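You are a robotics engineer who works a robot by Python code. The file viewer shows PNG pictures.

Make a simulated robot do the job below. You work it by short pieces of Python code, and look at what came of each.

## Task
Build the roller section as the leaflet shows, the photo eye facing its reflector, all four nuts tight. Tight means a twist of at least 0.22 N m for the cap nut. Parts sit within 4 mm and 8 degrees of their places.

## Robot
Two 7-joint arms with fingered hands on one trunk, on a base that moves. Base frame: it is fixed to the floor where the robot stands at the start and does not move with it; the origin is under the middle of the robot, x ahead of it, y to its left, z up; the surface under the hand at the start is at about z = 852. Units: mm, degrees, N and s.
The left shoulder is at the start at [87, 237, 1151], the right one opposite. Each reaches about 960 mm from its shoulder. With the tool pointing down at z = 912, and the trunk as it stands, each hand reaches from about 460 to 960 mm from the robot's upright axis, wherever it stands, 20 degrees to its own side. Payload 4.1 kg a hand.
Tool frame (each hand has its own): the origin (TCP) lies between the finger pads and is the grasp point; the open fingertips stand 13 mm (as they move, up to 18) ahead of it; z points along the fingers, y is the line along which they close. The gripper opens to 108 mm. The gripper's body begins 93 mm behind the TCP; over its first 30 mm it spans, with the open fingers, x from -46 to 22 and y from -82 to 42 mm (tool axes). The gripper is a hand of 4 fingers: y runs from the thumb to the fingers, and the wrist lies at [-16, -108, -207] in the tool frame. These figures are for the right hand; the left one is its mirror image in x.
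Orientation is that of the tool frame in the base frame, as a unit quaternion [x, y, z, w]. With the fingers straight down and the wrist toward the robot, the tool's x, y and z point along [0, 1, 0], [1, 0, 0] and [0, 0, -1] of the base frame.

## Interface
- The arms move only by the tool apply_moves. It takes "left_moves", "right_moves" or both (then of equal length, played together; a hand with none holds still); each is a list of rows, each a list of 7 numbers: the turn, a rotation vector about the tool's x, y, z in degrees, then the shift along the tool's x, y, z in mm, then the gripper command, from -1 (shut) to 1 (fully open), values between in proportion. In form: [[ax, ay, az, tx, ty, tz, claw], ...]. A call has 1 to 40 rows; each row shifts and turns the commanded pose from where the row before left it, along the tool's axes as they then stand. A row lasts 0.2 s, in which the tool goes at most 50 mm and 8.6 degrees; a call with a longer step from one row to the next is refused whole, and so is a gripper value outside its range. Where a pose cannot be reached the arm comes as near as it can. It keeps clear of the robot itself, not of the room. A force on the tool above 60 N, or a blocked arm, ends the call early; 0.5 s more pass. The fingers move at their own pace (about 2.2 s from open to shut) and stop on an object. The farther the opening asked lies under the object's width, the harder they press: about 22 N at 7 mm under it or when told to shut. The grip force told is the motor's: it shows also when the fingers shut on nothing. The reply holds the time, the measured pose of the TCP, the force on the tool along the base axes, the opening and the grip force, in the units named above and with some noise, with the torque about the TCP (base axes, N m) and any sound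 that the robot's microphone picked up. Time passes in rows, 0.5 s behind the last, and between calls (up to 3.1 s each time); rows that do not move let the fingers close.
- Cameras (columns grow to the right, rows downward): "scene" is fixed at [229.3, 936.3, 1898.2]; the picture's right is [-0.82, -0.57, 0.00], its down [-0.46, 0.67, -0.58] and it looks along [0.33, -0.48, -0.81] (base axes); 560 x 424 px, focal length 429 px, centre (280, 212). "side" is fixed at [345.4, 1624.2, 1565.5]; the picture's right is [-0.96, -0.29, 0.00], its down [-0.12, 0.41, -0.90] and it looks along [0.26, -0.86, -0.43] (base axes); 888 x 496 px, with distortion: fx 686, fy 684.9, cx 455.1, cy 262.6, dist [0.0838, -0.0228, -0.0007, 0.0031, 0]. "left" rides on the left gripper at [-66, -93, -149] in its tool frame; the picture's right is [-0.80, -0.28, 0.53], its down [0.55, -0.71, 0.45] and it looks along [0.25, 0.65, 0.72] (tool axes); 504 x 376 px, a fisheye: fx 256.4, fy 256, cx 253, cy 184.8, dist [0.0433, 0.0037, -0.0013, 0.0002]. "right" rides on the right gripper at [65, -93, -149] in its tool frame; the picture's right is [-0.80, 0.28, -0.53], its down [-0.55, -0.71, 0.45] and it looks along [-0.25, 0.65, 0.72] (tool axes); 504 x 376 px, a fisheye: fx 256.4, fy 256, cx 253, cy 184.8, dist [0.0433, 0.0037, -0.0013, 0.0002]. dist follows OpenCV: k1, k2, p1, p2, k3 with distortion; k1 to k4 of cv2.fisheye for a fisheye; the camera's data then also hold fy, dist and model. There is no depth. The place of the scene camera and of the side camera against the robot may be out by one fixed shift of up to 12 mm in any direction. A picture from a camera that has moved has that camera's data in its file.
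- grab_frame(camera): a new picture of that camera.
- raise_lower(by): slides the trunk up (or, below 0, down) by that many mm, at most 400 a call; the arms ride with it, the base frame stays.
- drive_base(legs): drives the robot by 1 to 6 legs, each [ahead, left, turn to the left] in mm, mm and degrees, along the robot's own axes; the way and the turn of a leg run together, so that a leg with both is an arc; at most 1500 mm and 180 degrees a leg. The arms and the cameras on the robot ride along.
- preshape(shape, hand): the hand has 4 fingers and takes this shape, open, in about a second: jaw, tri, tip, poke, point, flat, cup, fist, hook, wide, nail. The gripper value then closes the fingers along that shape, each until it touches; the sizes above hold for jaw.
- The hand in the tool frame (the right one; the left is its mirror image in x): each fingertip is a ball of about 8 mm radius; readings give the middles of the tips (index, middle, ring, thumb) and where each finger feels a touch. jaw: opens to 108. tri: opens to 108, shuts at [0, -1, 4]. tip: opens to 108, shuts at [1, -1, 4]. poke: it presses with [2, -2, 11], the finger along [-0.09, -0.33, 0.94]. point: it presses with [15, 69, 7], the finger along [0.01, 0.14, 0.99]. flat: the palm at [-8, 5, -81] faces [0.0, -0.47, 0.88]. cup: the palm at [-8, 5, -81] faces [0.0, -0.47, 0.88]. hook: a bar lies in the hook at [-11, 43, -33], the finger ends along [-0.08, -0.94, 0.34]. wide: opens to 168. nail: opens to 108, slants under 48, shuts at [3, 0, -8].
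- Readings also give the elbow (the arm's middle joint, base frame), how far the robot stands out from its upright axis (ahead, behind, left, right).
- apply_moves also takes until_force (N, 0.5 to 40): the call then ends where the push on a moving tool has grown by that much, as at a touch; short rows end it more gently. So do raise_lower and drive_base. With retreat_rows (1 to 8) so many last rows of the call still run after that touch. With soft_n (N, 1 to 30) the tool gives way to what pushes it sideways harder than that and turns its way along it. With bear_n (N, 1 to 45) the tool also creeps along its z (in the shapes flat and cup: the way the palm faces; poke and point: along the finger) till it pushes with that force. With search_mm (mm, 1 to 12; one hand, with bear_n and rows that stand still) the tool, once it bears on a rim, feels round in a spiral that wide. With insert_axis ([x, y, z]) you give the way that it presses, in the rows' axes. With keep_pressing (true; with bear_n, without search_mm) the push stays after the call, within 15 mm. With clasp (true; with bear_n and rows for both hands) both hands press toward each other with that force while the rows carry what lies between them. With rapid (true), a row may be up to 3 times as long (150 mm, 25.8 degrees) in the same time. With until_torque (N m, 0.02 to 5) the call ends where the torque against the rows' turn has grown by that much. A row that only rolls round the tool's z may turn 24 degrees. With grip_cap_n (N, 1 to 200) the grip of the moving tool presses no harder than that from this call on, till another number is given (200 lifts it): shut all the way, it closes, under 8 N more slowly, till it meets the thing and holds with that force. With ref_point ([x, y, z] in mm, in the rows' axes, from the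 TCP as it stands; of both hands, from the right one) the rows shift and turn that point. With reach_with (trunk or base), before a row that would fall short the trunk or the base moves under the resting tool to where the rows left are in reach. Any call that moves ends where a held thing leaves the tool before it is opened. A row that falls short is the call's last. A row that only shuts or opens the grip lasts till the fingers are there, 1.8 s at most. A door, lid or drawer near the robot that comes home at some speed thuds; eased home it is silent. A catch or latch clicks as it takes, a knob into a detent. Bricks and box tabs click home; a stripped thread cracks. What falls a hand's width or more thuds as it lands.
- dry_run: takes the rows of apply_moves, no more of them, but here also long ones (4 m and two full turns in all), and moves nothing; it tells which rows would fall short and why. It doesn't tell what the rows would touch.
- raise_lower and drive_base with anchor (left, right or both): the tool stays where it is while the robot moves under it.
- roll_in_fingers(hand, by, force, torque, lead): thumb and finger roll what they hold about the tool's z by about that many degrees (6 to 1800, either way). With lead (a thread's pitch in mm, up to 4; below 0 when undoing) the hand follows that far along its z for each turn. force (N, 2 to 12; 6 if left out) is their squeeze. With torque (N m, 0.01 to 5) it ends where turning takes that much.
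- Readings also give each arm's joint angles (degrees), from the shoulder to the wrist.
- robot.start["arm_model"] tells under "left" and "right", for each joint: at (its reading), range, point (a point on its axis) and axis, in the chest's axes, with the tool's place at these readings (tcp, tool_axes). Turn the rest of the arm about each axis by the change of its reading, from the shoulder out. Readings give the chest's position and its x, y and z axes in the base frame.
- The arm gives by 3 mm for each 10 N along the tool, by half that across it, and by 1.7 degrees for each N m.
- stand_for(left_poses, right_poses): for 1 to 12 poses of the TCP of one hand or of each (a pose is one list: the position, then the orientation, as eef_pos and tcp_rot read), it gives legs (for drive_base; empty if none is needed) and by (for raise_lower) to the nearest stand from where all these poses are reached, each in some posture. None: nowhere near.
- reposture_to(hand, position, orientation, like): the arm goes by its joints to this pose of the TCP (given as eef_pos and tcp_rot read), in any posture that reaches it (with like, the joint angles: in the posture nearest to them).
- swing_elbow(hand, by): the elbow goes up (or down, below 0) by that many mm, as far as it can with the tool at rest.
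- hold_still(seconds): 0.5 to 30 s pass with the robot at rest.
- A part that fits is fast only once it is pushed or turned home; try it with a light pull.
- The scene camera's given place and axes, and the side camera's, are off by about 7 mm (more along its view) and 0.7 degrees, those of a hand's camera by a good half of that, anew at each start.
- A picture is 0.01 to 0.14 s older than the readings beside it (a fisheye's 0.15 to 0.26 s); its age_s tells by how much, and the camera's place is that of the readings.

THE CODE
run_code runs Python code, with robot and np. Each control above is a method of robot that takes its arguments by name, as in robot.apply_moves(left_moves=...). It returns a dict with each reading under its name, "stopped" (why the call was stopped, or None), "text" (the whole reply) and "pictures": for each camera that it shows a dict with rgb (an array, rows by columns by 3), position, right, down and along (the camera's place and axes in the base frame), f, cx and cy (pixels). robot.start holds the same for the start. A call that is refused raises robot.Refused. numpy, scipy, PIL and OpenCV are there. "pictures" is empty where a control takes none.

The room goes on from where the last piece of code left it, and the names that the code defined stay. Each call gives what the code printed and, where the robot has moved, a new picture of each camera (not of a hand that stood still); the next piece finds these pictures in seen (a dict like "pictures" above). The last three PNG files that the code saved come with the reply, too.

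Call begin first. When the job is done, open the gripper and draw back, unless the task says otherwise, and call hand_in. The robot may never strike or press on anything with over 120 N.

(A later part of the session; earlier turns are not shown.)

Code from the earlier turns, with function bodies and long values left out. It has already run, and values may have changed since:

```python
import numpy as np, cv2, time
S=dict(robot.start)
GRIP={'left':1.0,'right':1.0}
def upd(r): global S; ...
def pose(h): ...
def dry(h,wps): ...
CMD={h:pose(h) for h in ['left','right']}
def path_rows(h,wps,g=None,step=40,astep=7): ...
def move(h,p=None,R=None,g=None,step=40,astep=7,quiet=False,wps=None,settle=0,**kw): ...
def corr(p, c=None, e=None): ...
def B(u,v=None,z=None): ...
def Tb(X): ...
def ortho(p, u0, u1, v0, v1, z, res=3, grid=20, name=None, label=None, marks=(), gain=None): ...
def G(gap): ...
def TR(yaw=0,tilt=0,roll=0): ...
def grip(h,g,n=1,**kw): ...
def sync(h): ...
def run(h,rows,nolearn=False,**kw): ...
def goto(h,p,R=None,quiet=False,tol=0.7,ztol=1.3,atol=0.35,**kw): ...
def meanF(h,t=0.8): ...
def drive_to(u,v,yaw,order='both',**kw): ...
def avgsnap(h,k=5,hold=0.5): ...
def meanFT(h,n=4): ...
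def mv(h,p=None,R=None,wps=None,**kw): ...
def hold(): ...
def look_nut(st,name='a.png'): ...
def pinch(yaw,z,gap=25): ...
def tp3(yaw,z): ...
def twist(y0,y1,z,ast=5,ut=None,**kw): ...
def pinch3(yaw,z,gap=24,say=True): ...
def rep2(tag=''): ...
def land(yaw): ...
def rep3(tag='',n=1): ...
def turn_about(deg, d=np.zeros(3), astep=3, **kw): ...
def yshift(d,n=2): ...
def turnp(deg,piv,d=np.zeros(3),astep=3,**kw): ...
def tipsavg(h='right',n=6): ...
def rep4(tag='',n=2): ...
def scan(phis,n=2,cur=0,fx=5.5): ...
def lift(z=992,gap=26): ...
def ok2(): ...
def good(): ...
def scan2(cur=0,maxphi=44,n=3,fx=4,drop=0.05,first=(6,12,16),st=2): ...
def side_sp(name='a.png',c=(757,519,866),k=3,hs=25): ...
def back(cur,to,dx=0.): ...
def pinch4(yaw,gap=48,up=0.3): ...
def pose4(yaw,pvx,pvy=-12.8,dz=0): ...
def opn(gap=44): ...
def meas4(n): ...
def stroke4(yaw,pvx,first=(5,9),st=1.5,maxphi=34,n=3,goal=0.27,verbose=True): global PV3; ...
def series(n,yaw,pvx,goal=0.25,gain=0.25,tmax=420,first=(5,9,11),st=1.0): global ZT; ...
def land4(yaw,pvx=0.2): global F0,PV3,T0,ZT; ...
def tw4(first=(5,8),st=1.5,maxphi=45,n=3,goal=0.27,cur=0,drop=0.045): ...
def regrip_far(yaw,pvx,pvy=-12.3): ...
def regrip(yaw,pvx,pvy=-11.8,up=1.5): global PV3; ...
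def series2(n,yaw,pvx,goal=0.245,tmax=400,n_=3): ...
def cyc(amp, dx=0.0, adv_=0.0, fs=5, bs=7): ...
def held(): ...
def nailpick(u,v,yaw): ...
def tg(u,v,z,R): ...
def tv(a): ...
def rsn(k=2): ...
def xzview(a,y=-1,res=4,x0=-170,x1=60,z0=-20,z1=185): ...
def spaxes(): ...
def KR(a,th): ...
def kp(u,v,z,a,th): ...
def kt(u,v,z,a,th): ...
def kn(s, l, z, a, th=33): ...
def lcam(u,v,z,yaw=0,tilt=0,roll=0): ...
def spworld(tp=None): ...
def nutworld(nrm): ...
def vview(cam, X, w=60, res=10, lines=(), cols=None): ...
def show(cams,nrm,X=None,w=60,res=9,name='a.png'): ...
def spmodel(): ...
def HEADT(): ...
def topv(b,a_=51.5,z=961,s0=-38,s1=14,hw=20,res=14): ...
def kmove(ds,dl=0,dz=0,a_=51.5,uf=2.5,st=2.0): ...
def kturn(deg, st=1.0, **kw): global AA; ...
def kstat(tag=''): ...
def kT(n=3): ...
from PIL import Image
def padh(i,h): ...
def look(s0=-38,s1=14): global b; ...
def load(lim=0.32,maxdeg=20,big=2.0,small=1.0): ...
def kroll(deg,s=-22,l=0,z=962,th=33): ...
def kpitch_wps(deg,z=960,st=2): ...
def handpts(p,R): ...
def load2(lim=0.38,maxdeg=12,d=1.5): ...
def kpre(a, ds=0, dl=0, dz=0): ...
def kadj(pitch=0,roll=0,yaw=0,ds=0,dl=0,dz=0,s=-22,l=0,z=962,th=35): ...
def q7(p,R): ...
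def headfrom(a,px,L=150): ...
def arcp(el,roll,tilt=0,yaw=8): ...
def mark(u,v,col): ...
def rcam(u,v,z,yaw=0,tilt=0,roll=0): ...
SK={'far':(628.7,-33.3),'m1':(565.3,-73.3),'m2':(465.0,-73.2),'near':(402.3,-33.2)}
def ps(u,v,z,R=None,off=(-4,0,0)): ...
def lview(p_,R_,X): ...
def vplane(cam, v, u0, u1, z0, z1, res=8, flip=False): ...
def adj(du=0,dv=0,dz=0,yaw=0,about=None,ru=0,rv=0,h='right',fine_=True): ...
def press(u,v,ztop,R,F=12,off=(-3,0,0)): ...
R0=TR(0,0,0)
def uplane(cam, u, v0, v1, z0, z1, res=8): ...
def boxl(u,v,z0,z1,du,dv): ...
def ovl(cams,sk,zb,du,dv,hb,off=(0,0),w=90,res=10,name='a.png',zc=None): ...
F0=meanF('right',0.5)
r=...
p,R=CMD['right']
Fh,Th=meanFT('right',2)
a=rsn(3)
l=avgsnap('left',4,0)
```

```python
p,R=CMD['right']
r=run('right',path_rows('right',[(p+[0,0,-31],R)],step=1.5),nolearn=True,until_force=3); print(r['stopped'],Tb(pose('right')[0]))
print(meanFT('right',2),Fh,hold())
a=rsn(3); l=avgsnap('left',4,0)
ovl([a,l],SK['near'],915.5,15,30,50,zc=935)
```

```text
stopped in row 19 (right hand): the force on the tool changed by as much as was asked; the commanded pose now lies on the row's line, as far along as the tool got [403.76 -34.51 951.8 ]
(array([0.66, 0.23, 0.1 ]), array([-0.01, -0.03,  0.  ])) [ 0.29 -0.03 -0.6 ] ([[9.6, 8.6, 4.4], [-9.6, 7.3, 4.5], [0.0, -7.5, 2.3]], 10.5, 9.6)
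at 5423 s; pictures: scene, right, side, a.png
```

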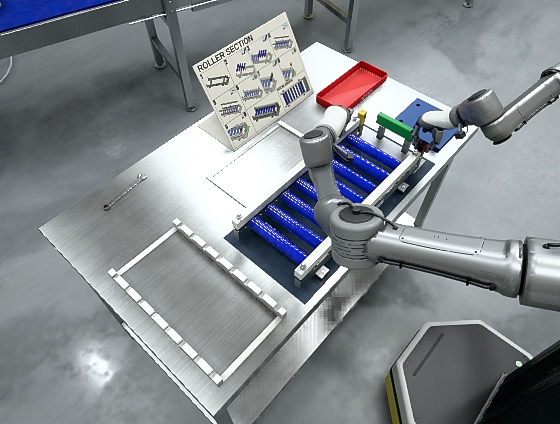

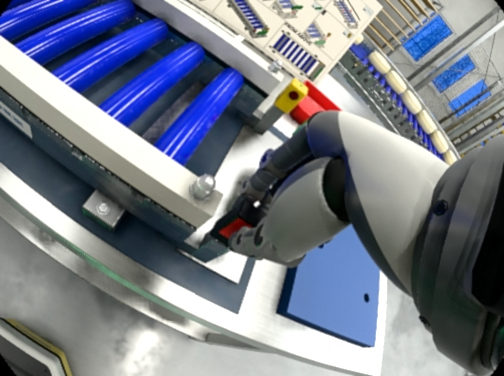

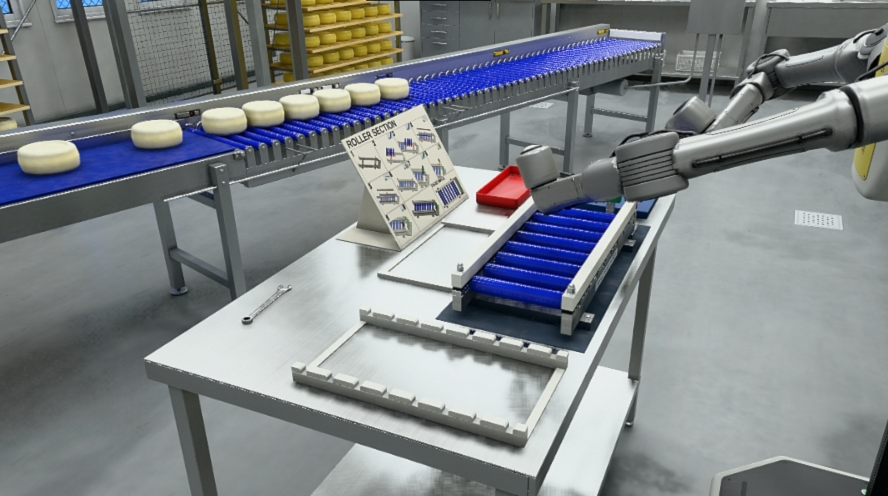

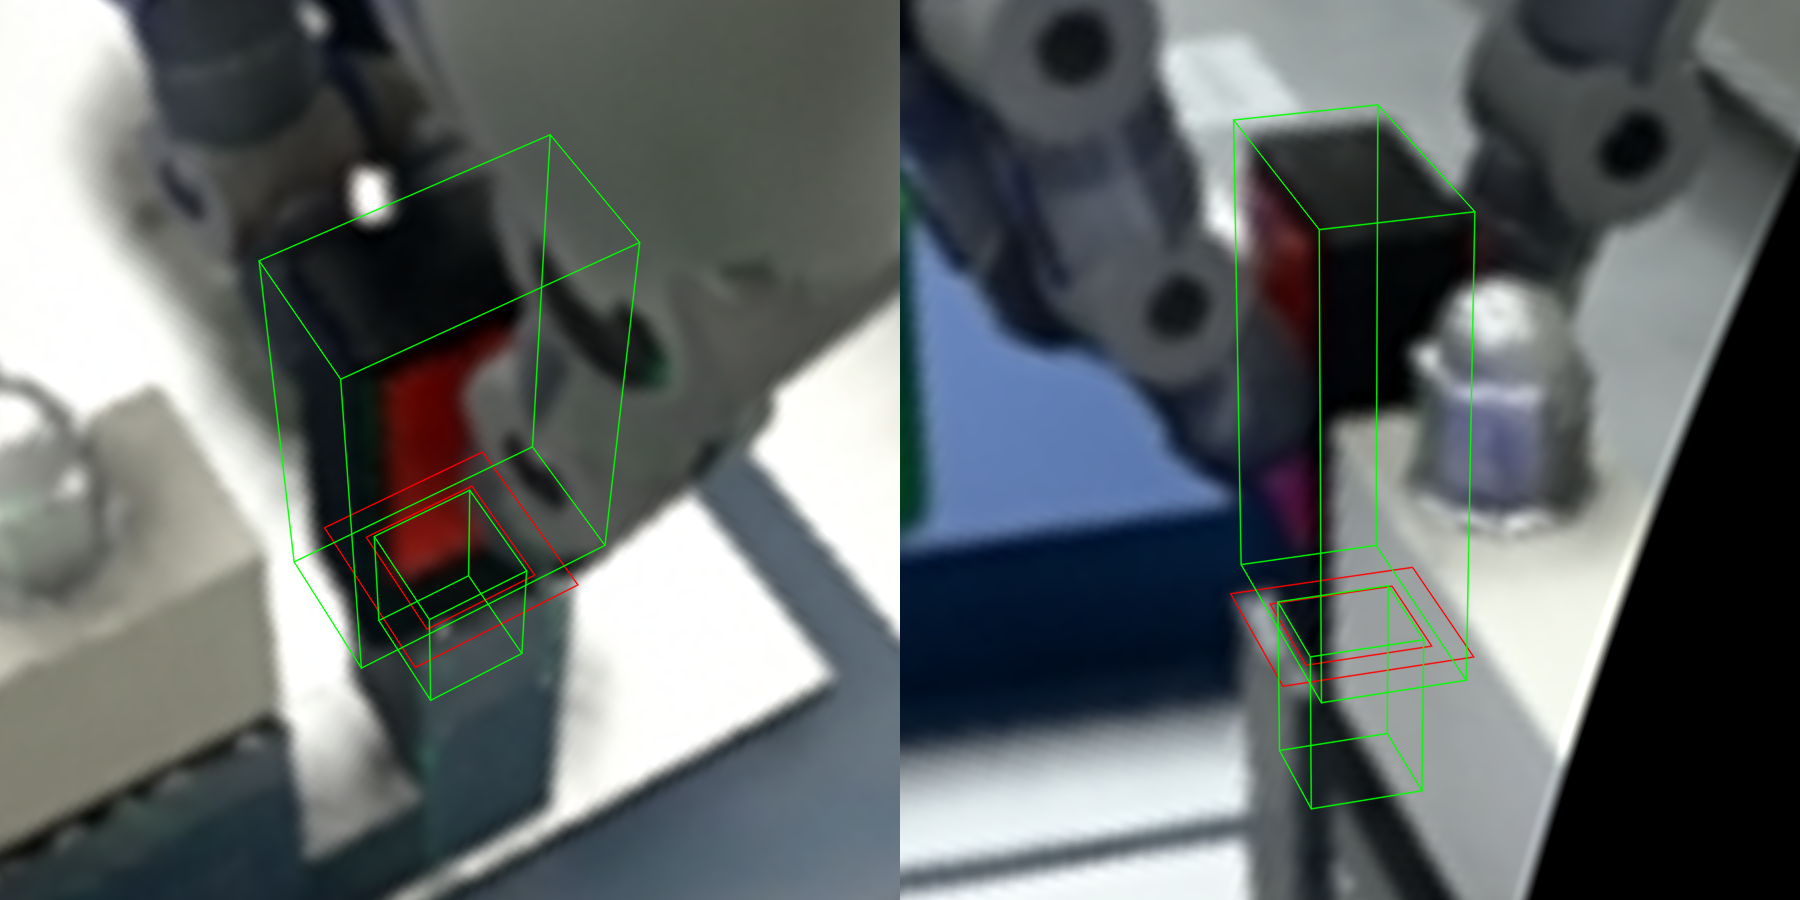

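```python
opn(32); sync('right')
p,R=CMD['right']; move('right',np.r_[p[:2],996],R,step=8,quiet=True)
r=grip('right',-1,2)
press(402.3,-33.2,965,R0,F=8,off=(0,0,0))
p,R=CMD['right']; move('right',np.r_[p[:2],1020],R,step=8,quiet=True)
mv('left',B(600,260,1090),TR(-50,-35),quiet=True)
V={}
for k,cand in enumerate([rcam(420,-40,1185,0,0),rcam(560,-40,1185,0,0)]):
    mv('right',*cand,quiet=True); upd(robot.hold_still(seconds=0.5)); V[k]=rsn(3)
ims=[ortho(corr(V[k]),370,660,-110,40,958,res=4.5,grid=10,label=k,marks=[(*SK['far'],4),(*SK['near'],4),(*SK['m1'],4),(*SK['m2'],4)]) for k in V]
Image.fromarray(np.hstack(ims)).save('a.png')
```

```text
right t=5429.1 pos=[394.3 -88.2 994.4] eul=[ 0.08  0.09 -7.7 ] F=[0.8, 0.1, -0.1] T=[0.02, 0.01, 0.0] gap=0.0 gf=10.2 elb=[ 101. -374. 1235.] stop=None [[10.3, 3.6, 3.7], [-10.8, 2.4, 2.8], [-27.4, -7.8, -63.1], [0.8, -4.6, 3.2]] 
touch z 979.0 pressed z 978.6 [-0.53  1.4   7.79]  []
at 5442 s; pictures: scene, right, left, side, a.png
```

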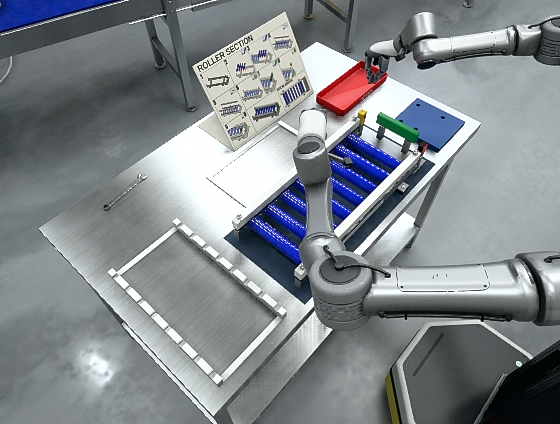

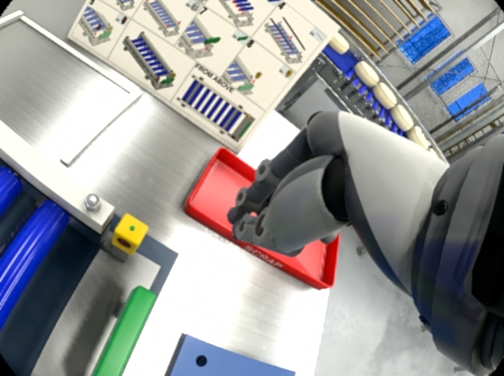

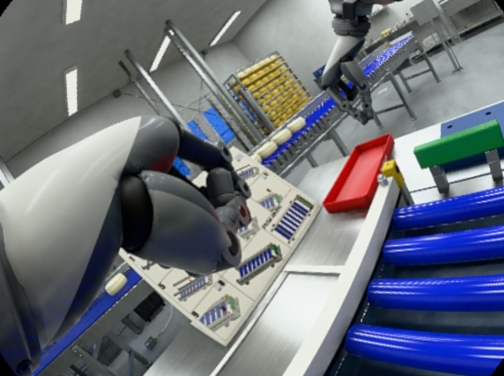

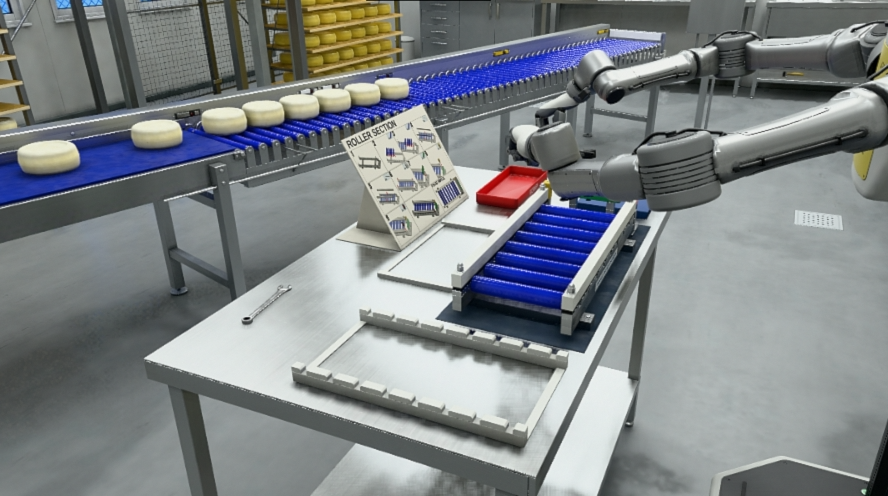

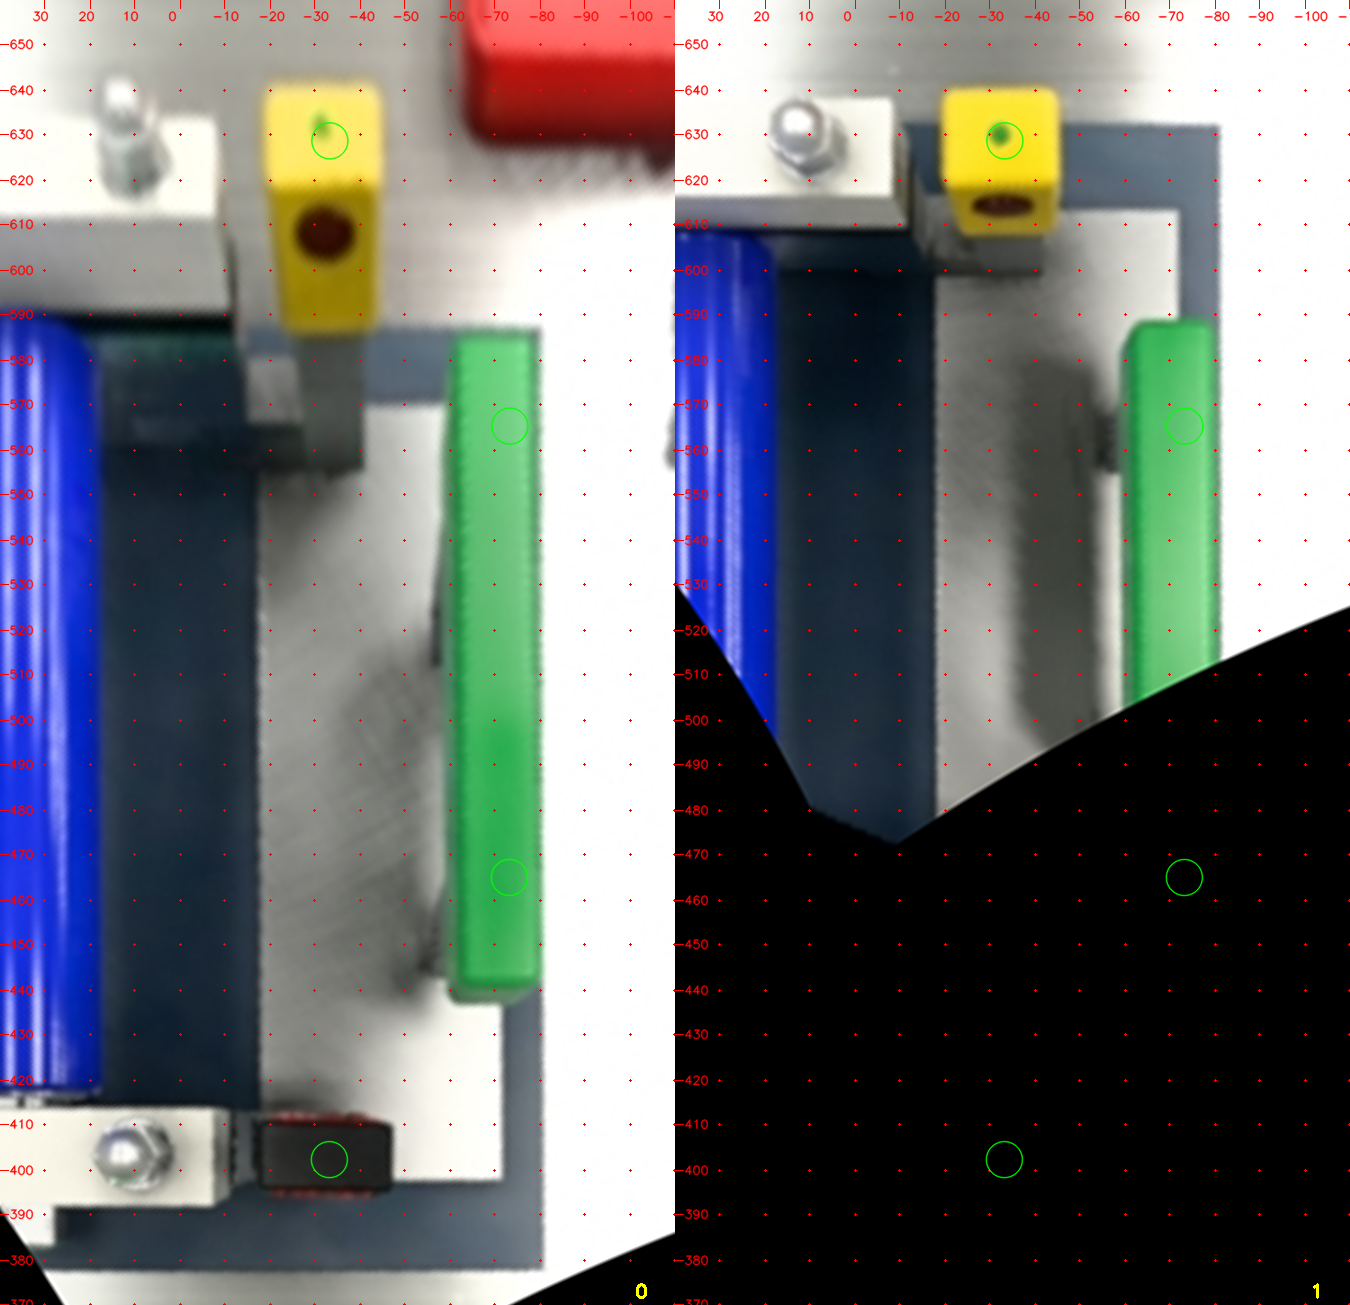

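```python
mv('left',B(560,520,1130),TR(-10,-20),quiet=True)
W=[]
for cand in [rcam(440,110,1250,0,-5),rcam(440,280,1250,10,-5)]:
    t=dry('right',[cand])
    if not t.startswith('every'): print(t[:150]); continue
    mv('right',*cand,quiet=True); upd(robot.hold_still(seconds=0.5)); W.append(rsn(3))
ims=[ortho(corr(w_),360,670,-110,590,935,res=2.6,grid=50) for w_ in W]
Image.fromarray(np.vstack(ims)).save('a.png')
```

```text
at 5450 s; pictures: scene, right, left, side, a.png
```

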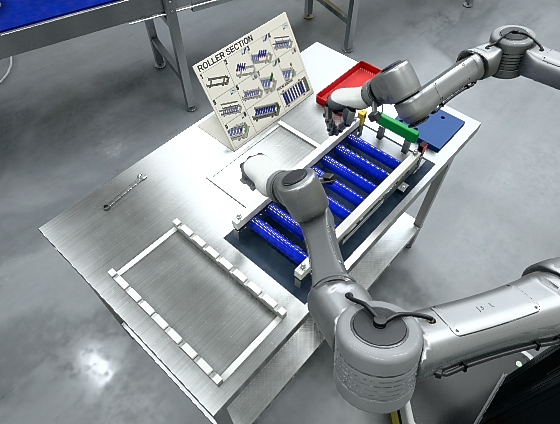

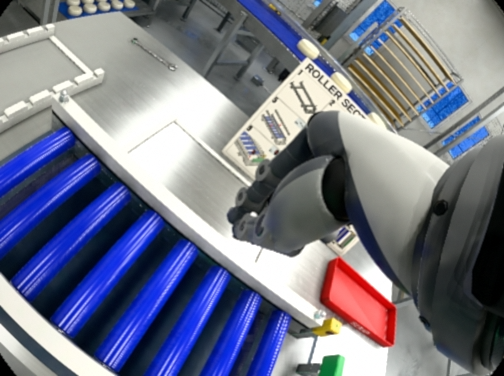

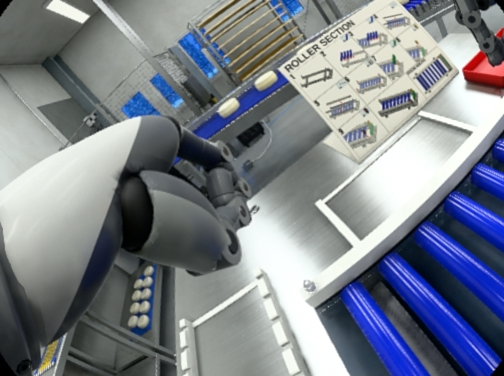

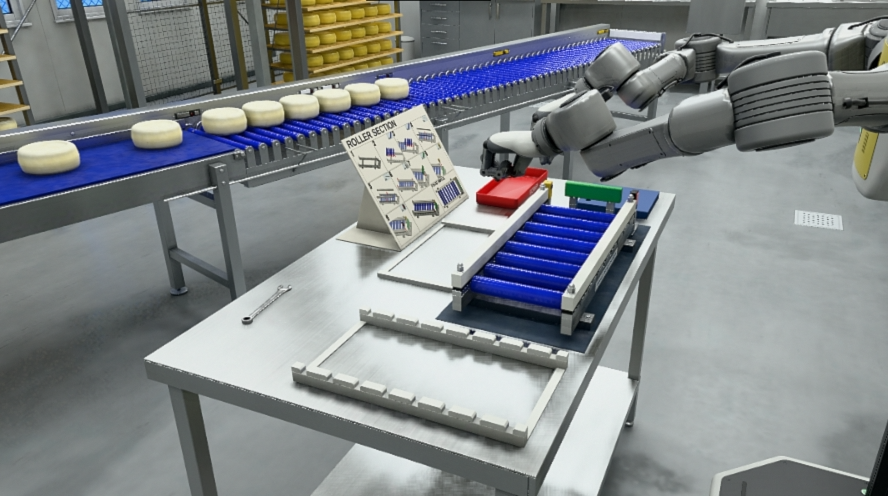

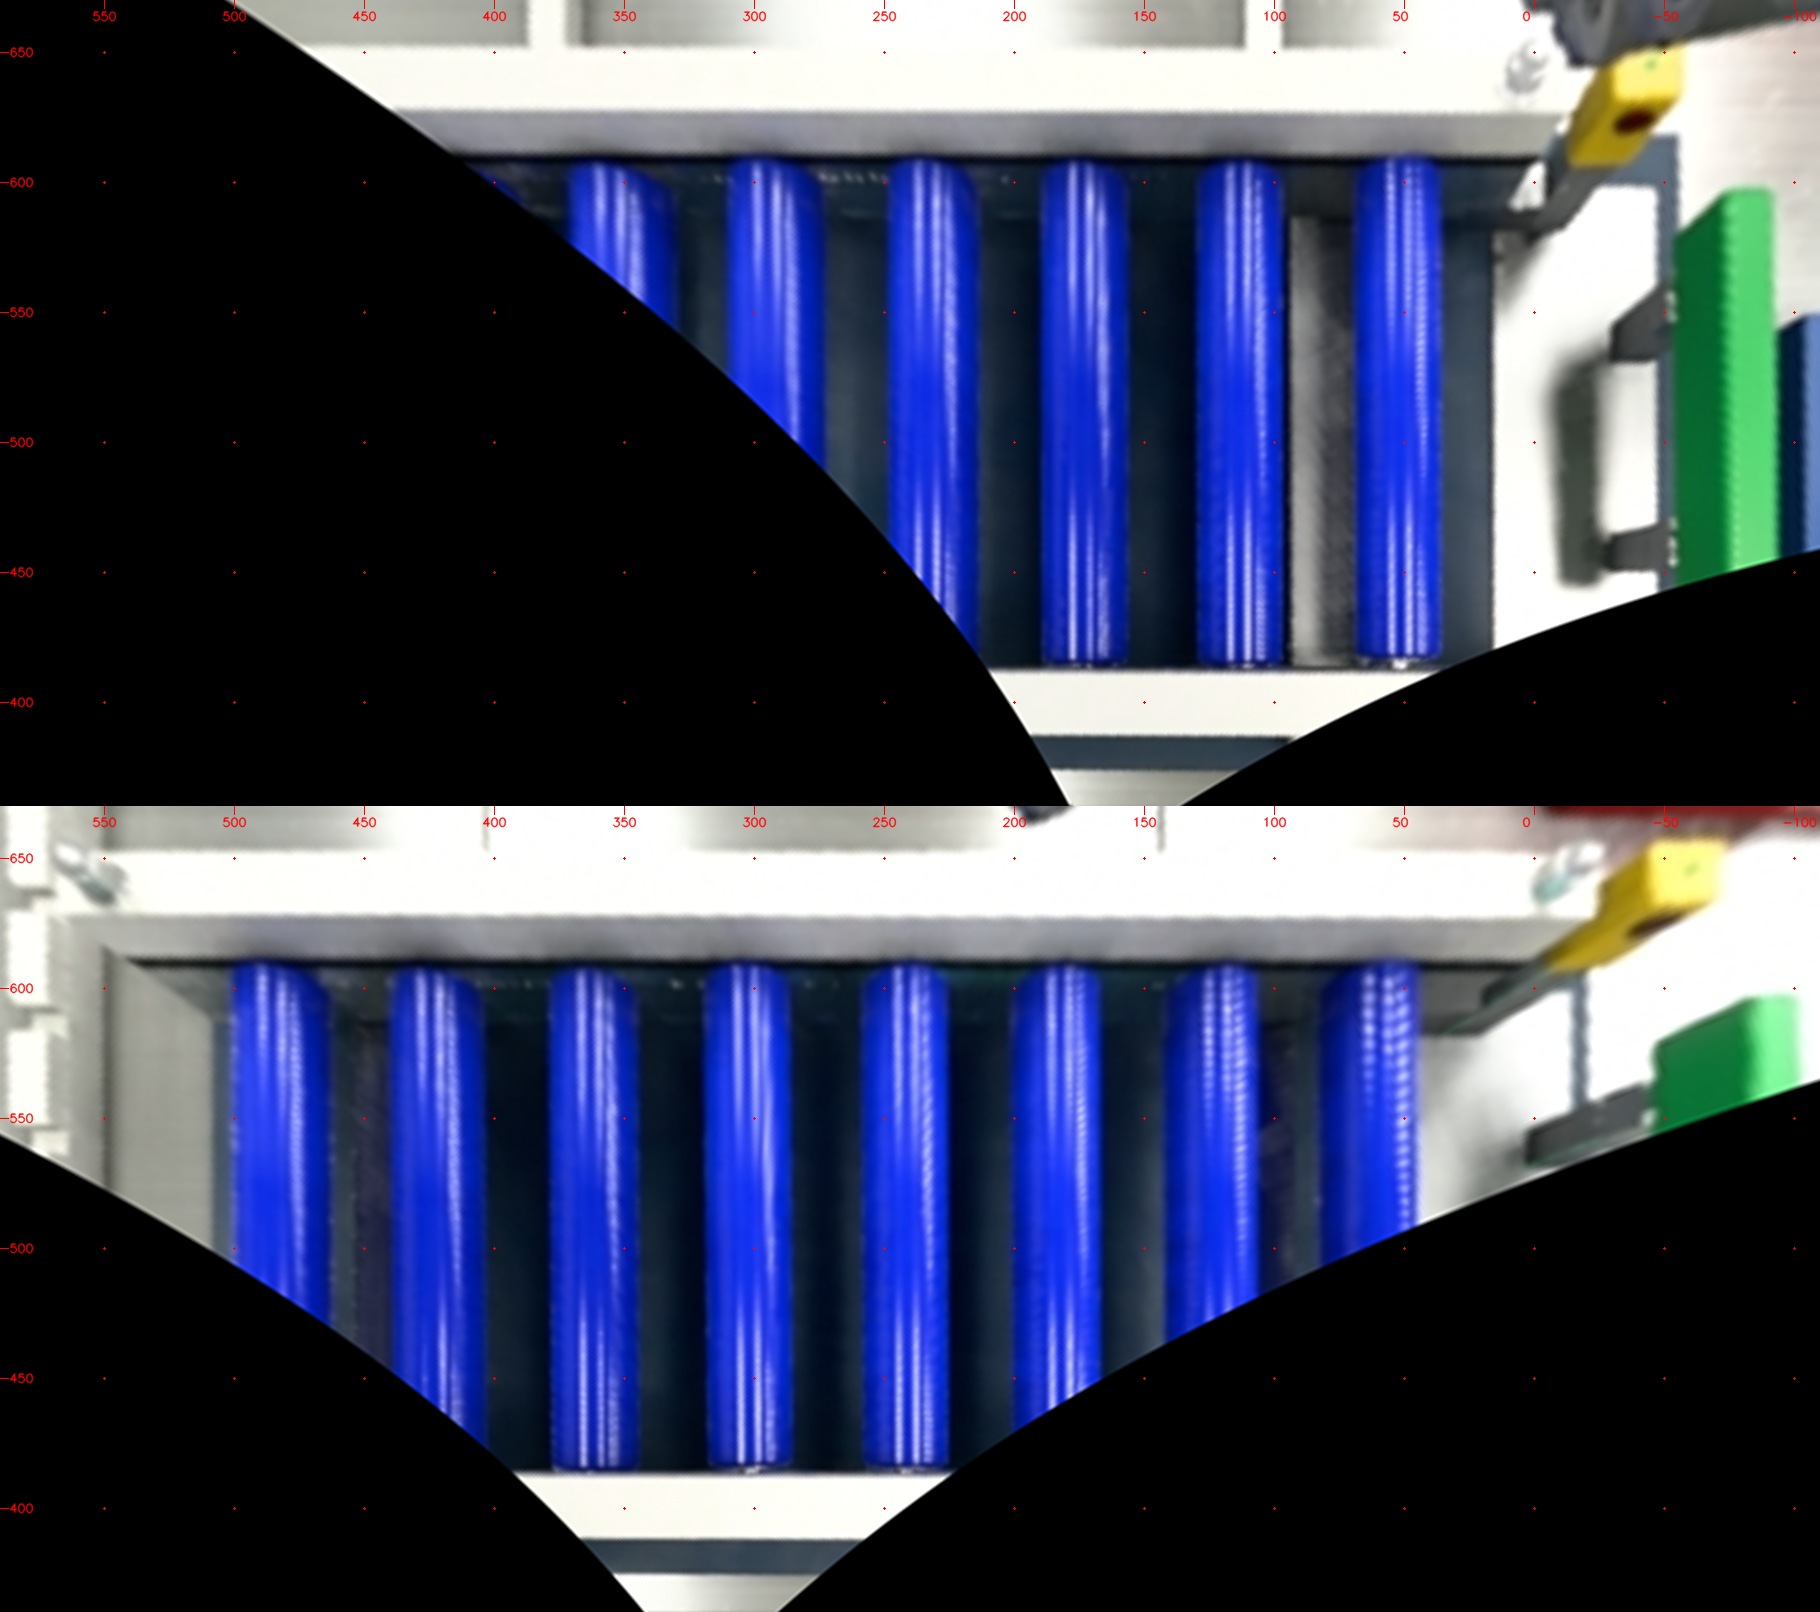

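```python
mv('right',B(520,-30,1110),TR(0,-5),quiet=True)
for h in ('right','left'):
    r=upd(robot.preshape(shape='jaw',hand=h)); GRIP[h]=1; sync(h)
r=upd(robot.apply_moves(left_moves=[[0,0,0,0,0,0,1]]*2,right_moves=[[0,0,0,0,0,0,1]]*2,grip_cap_n=200))
drive_to(-520,184,0)
upd(robot.hold_still(seconds=1.0))
print(S['left_finger_gap'],S['right_finger_gap'],Tb(pose('left')[0]),Tb(pose('right')[0]))
sc=robot.grab_frame(camera='scene')['pictures']['scene']['rgb']; sd=robot.grab_frame(camera='side')['pictures']['side']['rgb']
s0=robot.start['pictures']['scene']['rgb']; d0=robot.start['pictures']['side']['rgb']
def z(i,box,s): return np.asarray(Image.fromarray(np.asarray(i).astype(np.uint8)).crop(box).resize((int((box[2]-box[0])*s),int((box[3]-box[1])*s)),Image.LANCZOS))
Image.fromarray(np.hstack([z(s0,(30,0,500,424),2),z(sc,(30,0,500,424),2)])).save('a.png')
Image.fromarray(np.vstack([z(d0,(130,90,700,470),2.4),z(sd,(130,90,700,470),2.4)])).save('b.png')
```

```text
base [-300.22  180.7 ] 0.2 stopped in leg 1: the robot was blocked (the scanner: something stands in the base's way); the commanded pose is now the measured one stops so far: 1 | stopped in leg 1: the robot was blocked (the scanner: something stands in the base's way); the commanded pose is now the measured one
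108.0 106.0 [ 421.39  520.25 1130.8 ] [ 380.38  -30.21 1109.5 ]
at 5461 s; pictures: scene, right, left, side, a.png, b.png
```

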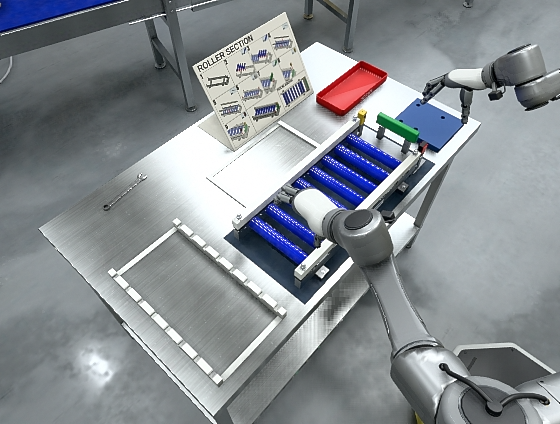

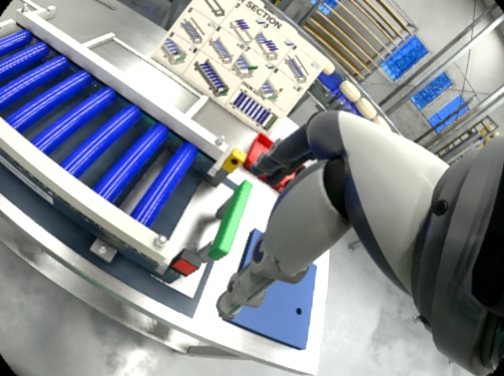

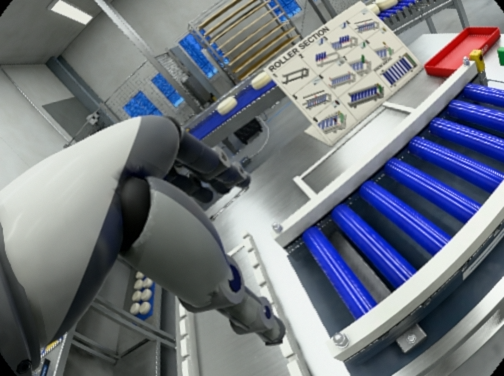

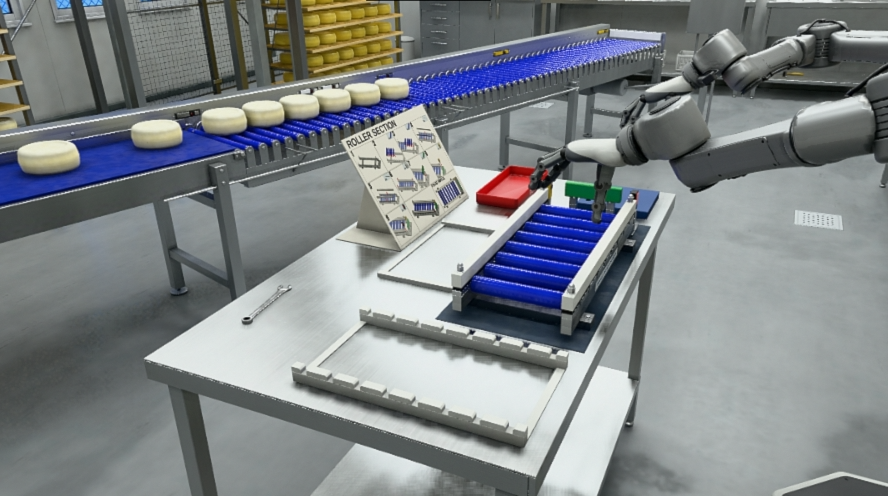

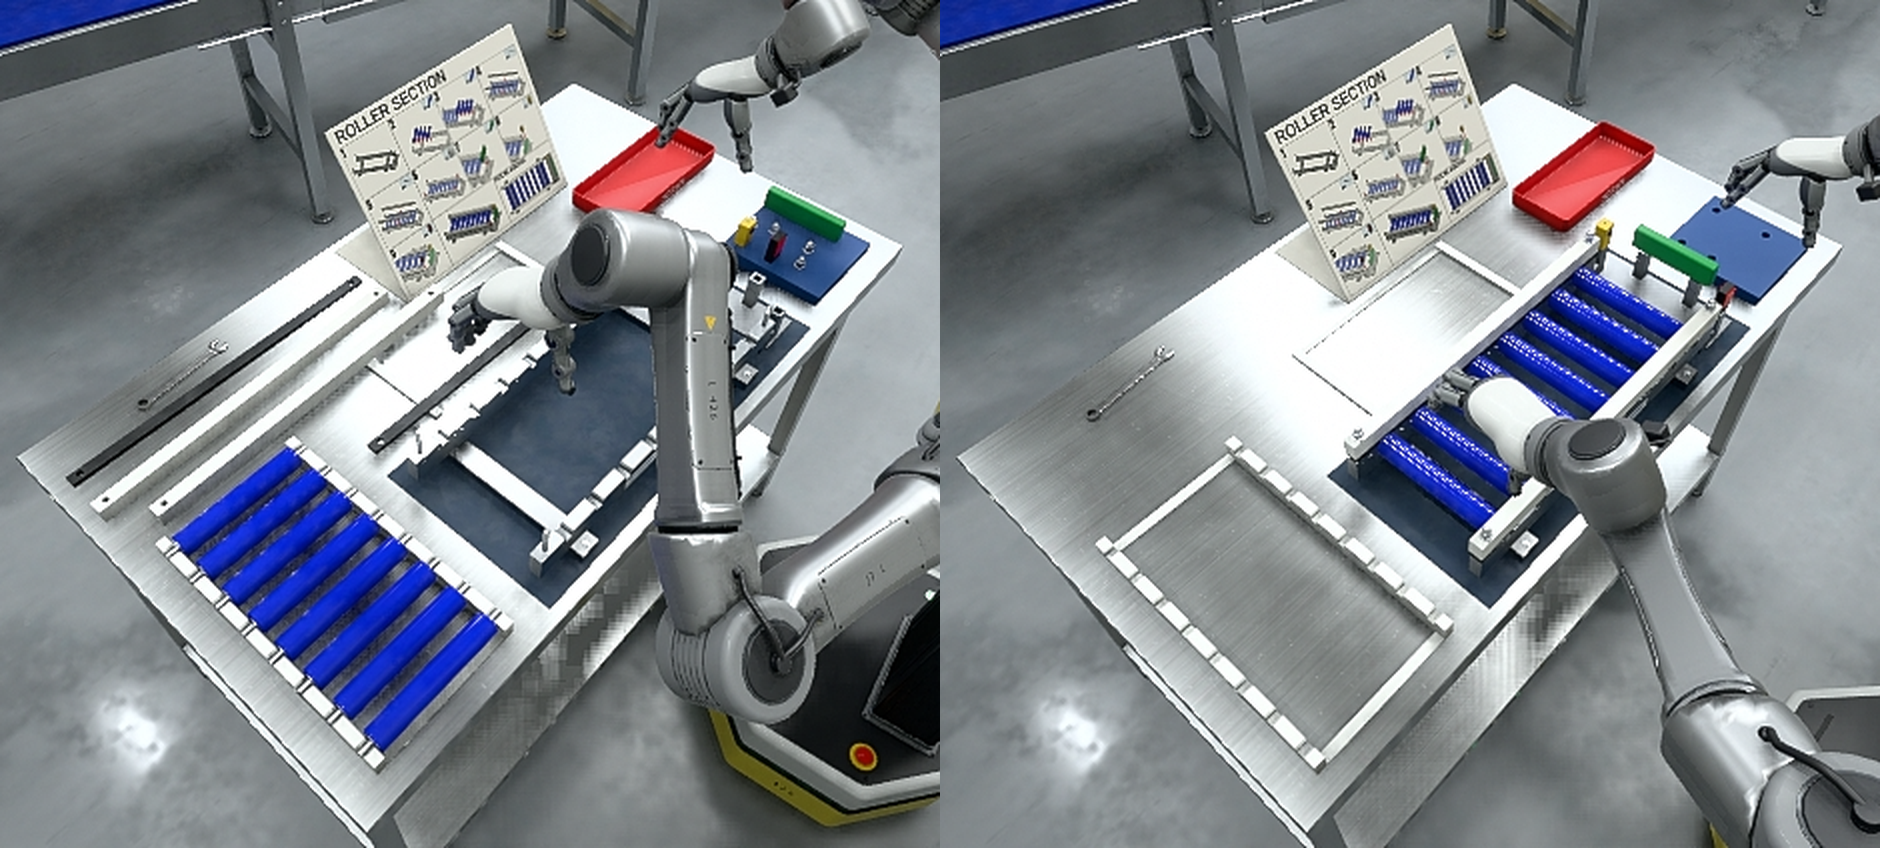

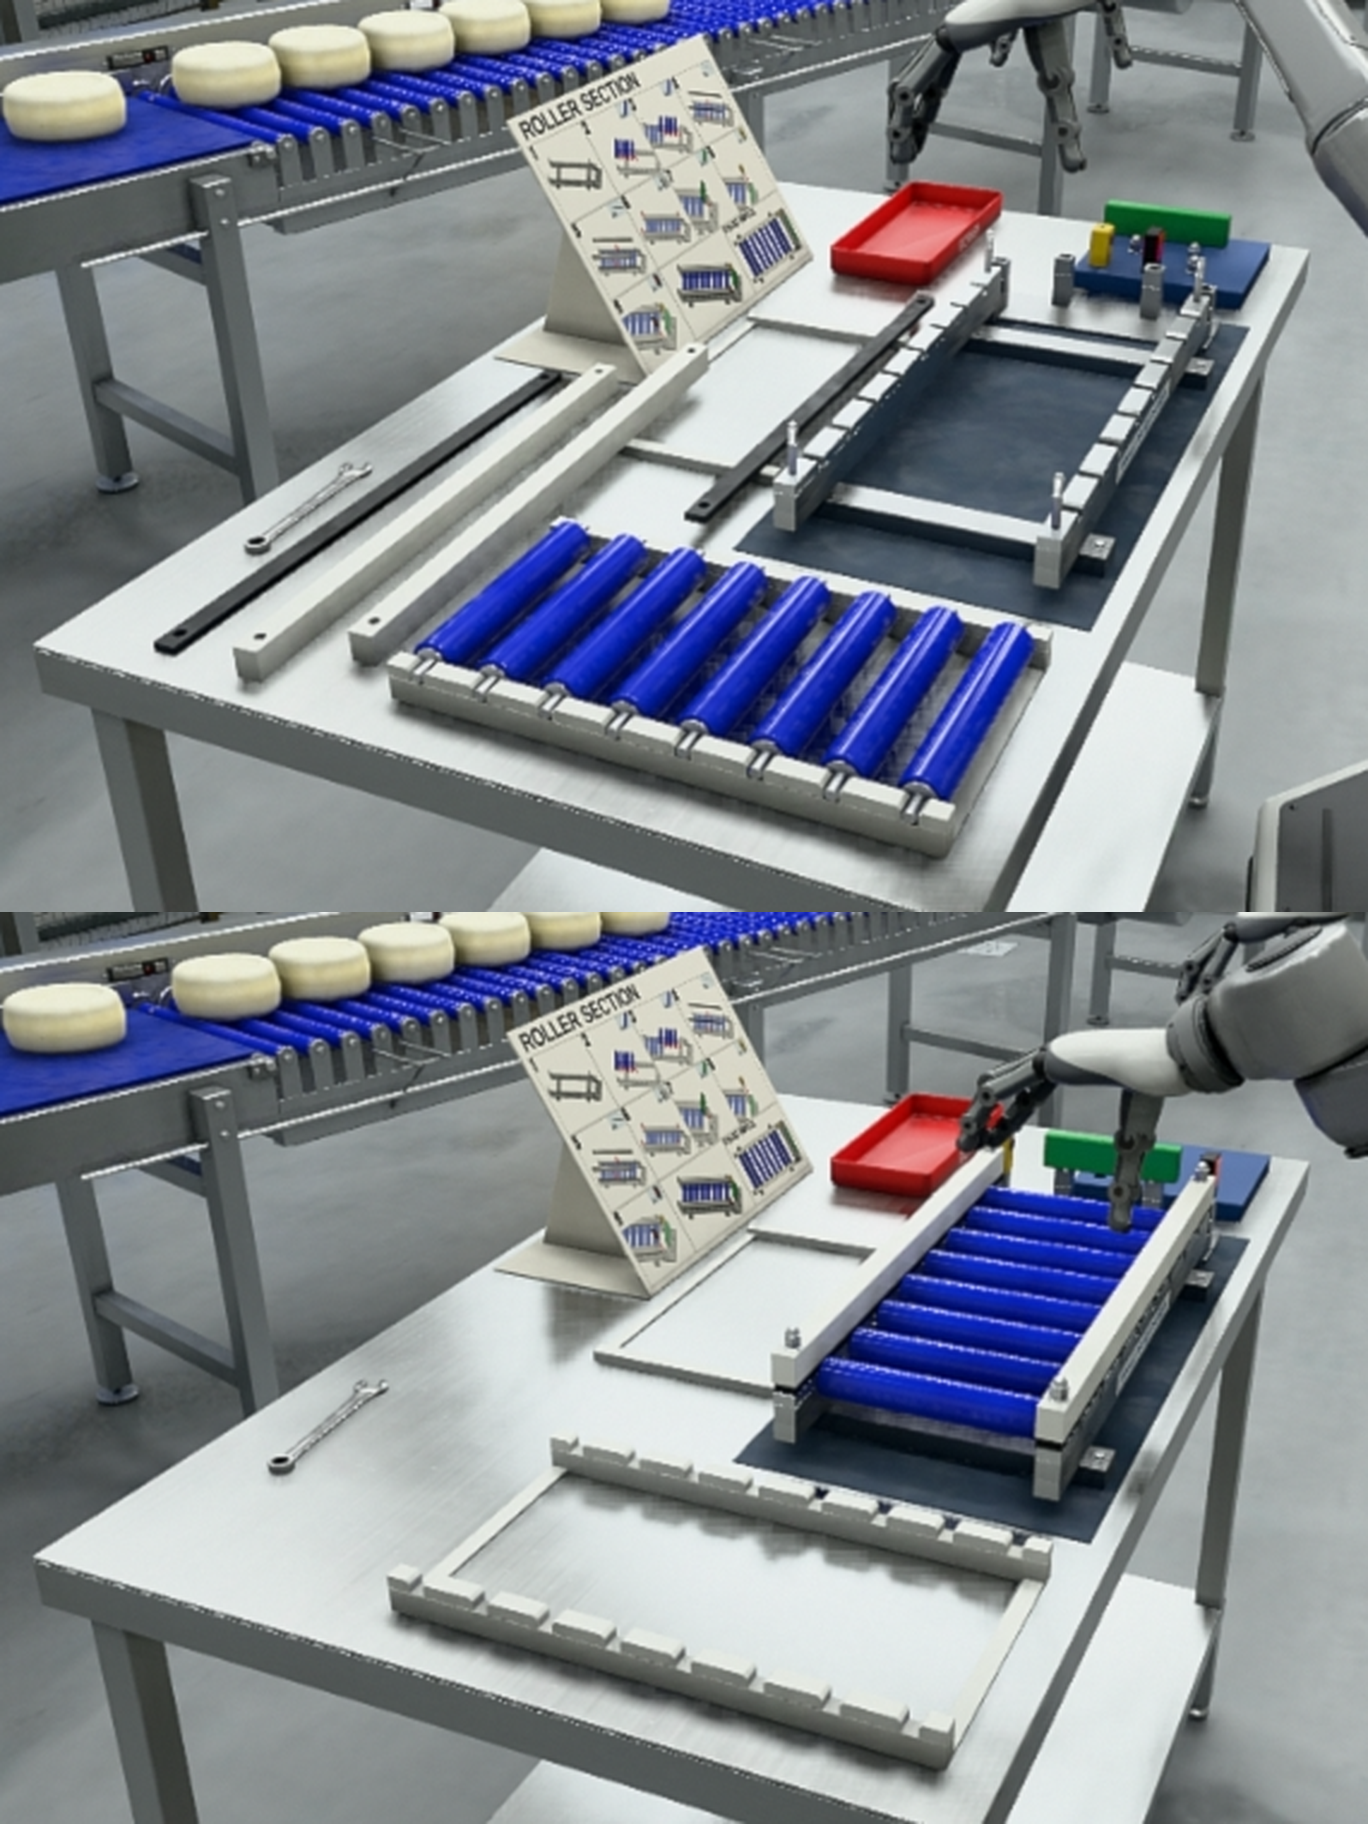

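```python
for h,cands in (('right',[(B(290,-130,1150),TR(0,-15)),(B(330,-130,1150),TR(0,-15)),(B(370,-130,1160),TR(0,-20))]),('left',[(B(300,560,1160),TR(-10,-25)),(B(350,560,1160),TR(-10,-25)),(B(400,560,1170),TR(-10,-25))])):
    for cand in cands:
        if dry(h,[cand]).startswith('every'): mv(h,*cand); break
print(S['trunk travel left (down, up)'])
up=min(80,S['trunk travel left (down, up)'][1])
if up>10: r=upd(robot.raise_lower(by=float(up))); sync('left'); sync('right'); print(r['stopped'])
upd(robot.hold_still(seconds=2.0))
print(S['left_finger_gap'],S['right_finger_gap'],Tb(pose('left')[0]),Tb(pose('right')[0]))
sd=robot.grab_frame(camera='side')['pictures']['side']['rgb']; sc=robot.grab_frame(camera='scene')['pictures']['scene']['rgb']
Image.fromarray(np.hstack([z(sd,(420,150,700,360),3.5),z(sc,(210,90,460,300),3.5)])).save('a.png')
```

```text
right t=5462.7 pos=[ 271.6 -166.  1150. ] eul=[  0.15 -14.81  -7.46] F=[-0.1, -0.8, -0.3] T=[-0.01, -0.01, 0.0] gap=106.0 gf=0.1 elb=[-138. -397. 1341.] stop=None stops so far: 1
left t=5464.0 pos=[ 371.9  515.1 1161.1] eul=[  0.3  -24.83 -17.64] F=[0.7, -0.4, 0.3] T=[0.01, -0.01, 0.02] gap=108.0 gf=0.1 elb=[ -43.  803. 1401.] stop=None stops so far: 1
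[-816.0, 124.0]
None
108.0 106.0 [ 300.35  561.71 1239.8 ] [ 291.12 -129.06 1230.5 ]
at 5467 s; pictures: scene, right, left, side, a.png
```

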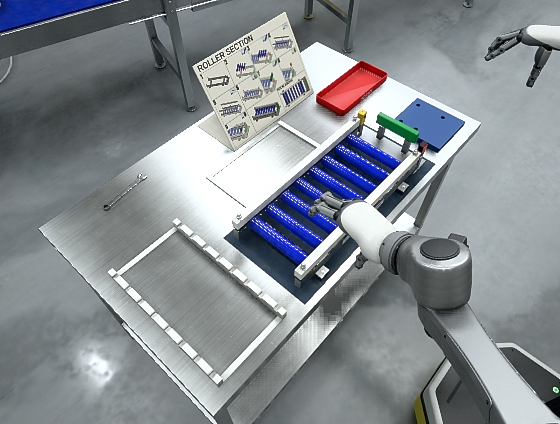

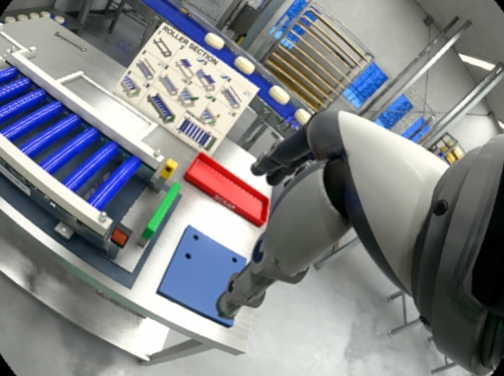

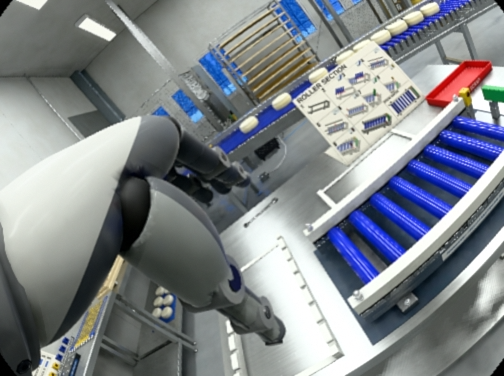

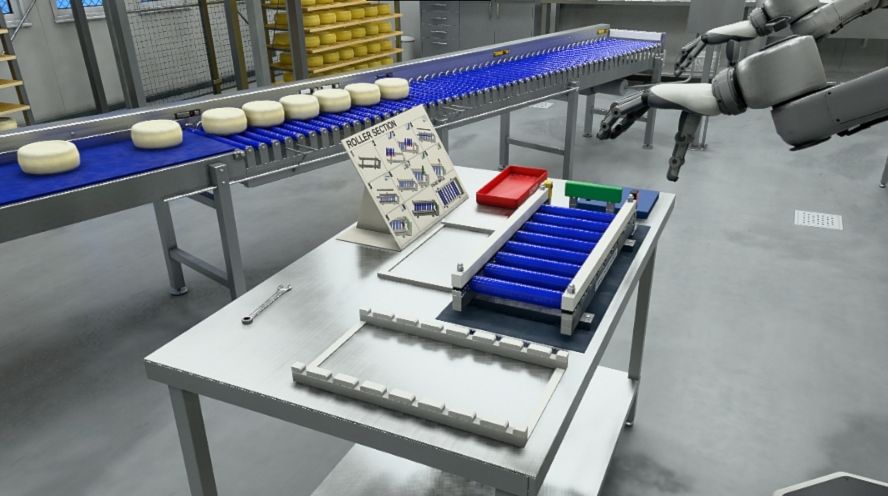

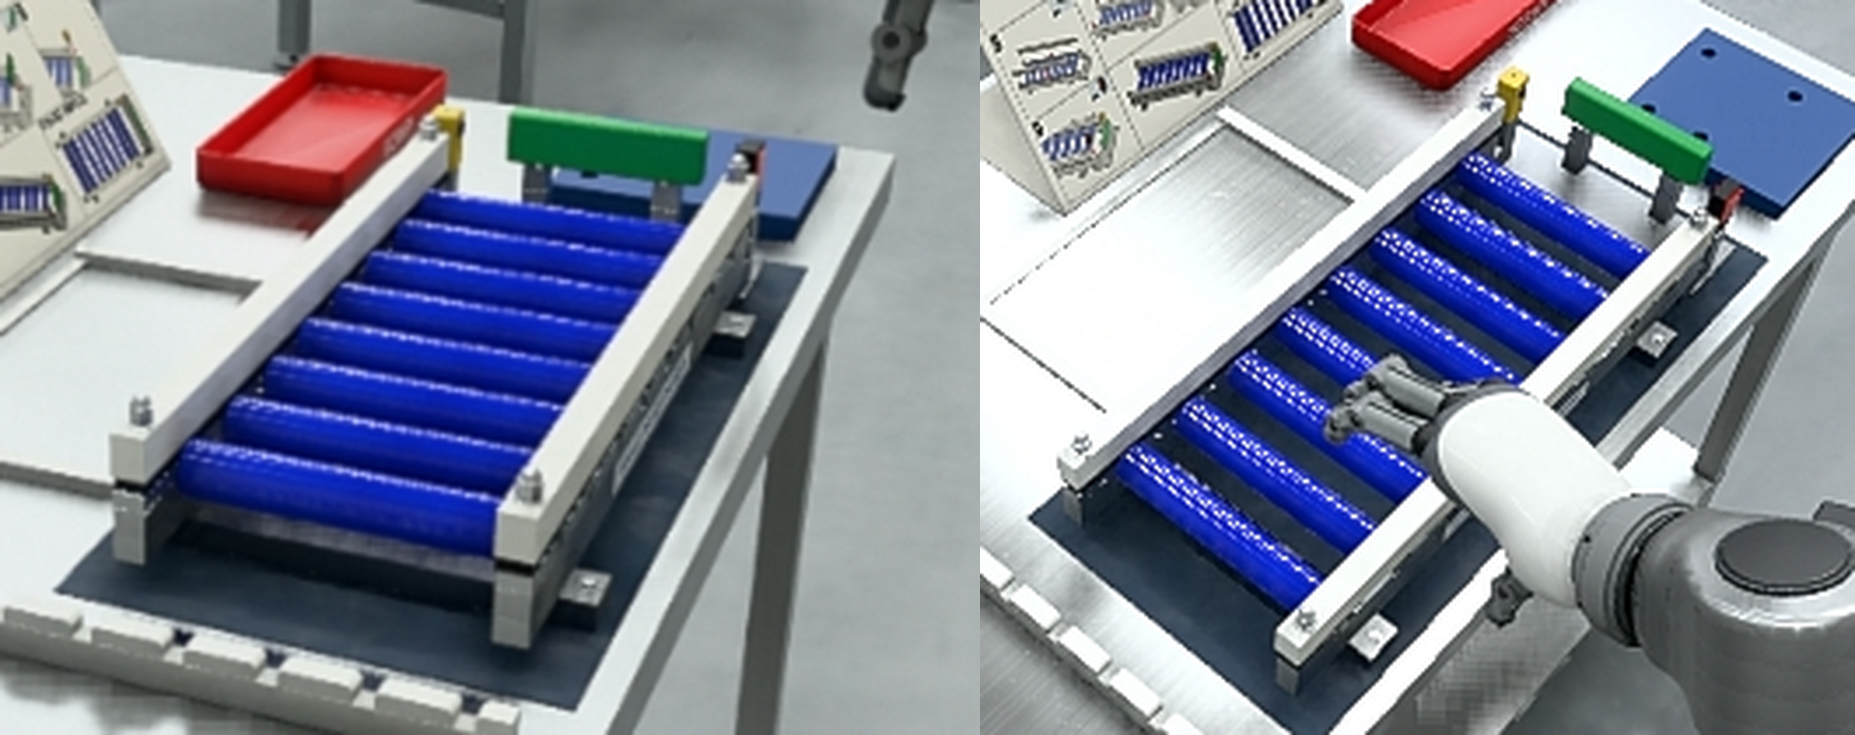

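Request:
hand_in()

```text
Handed in.
```

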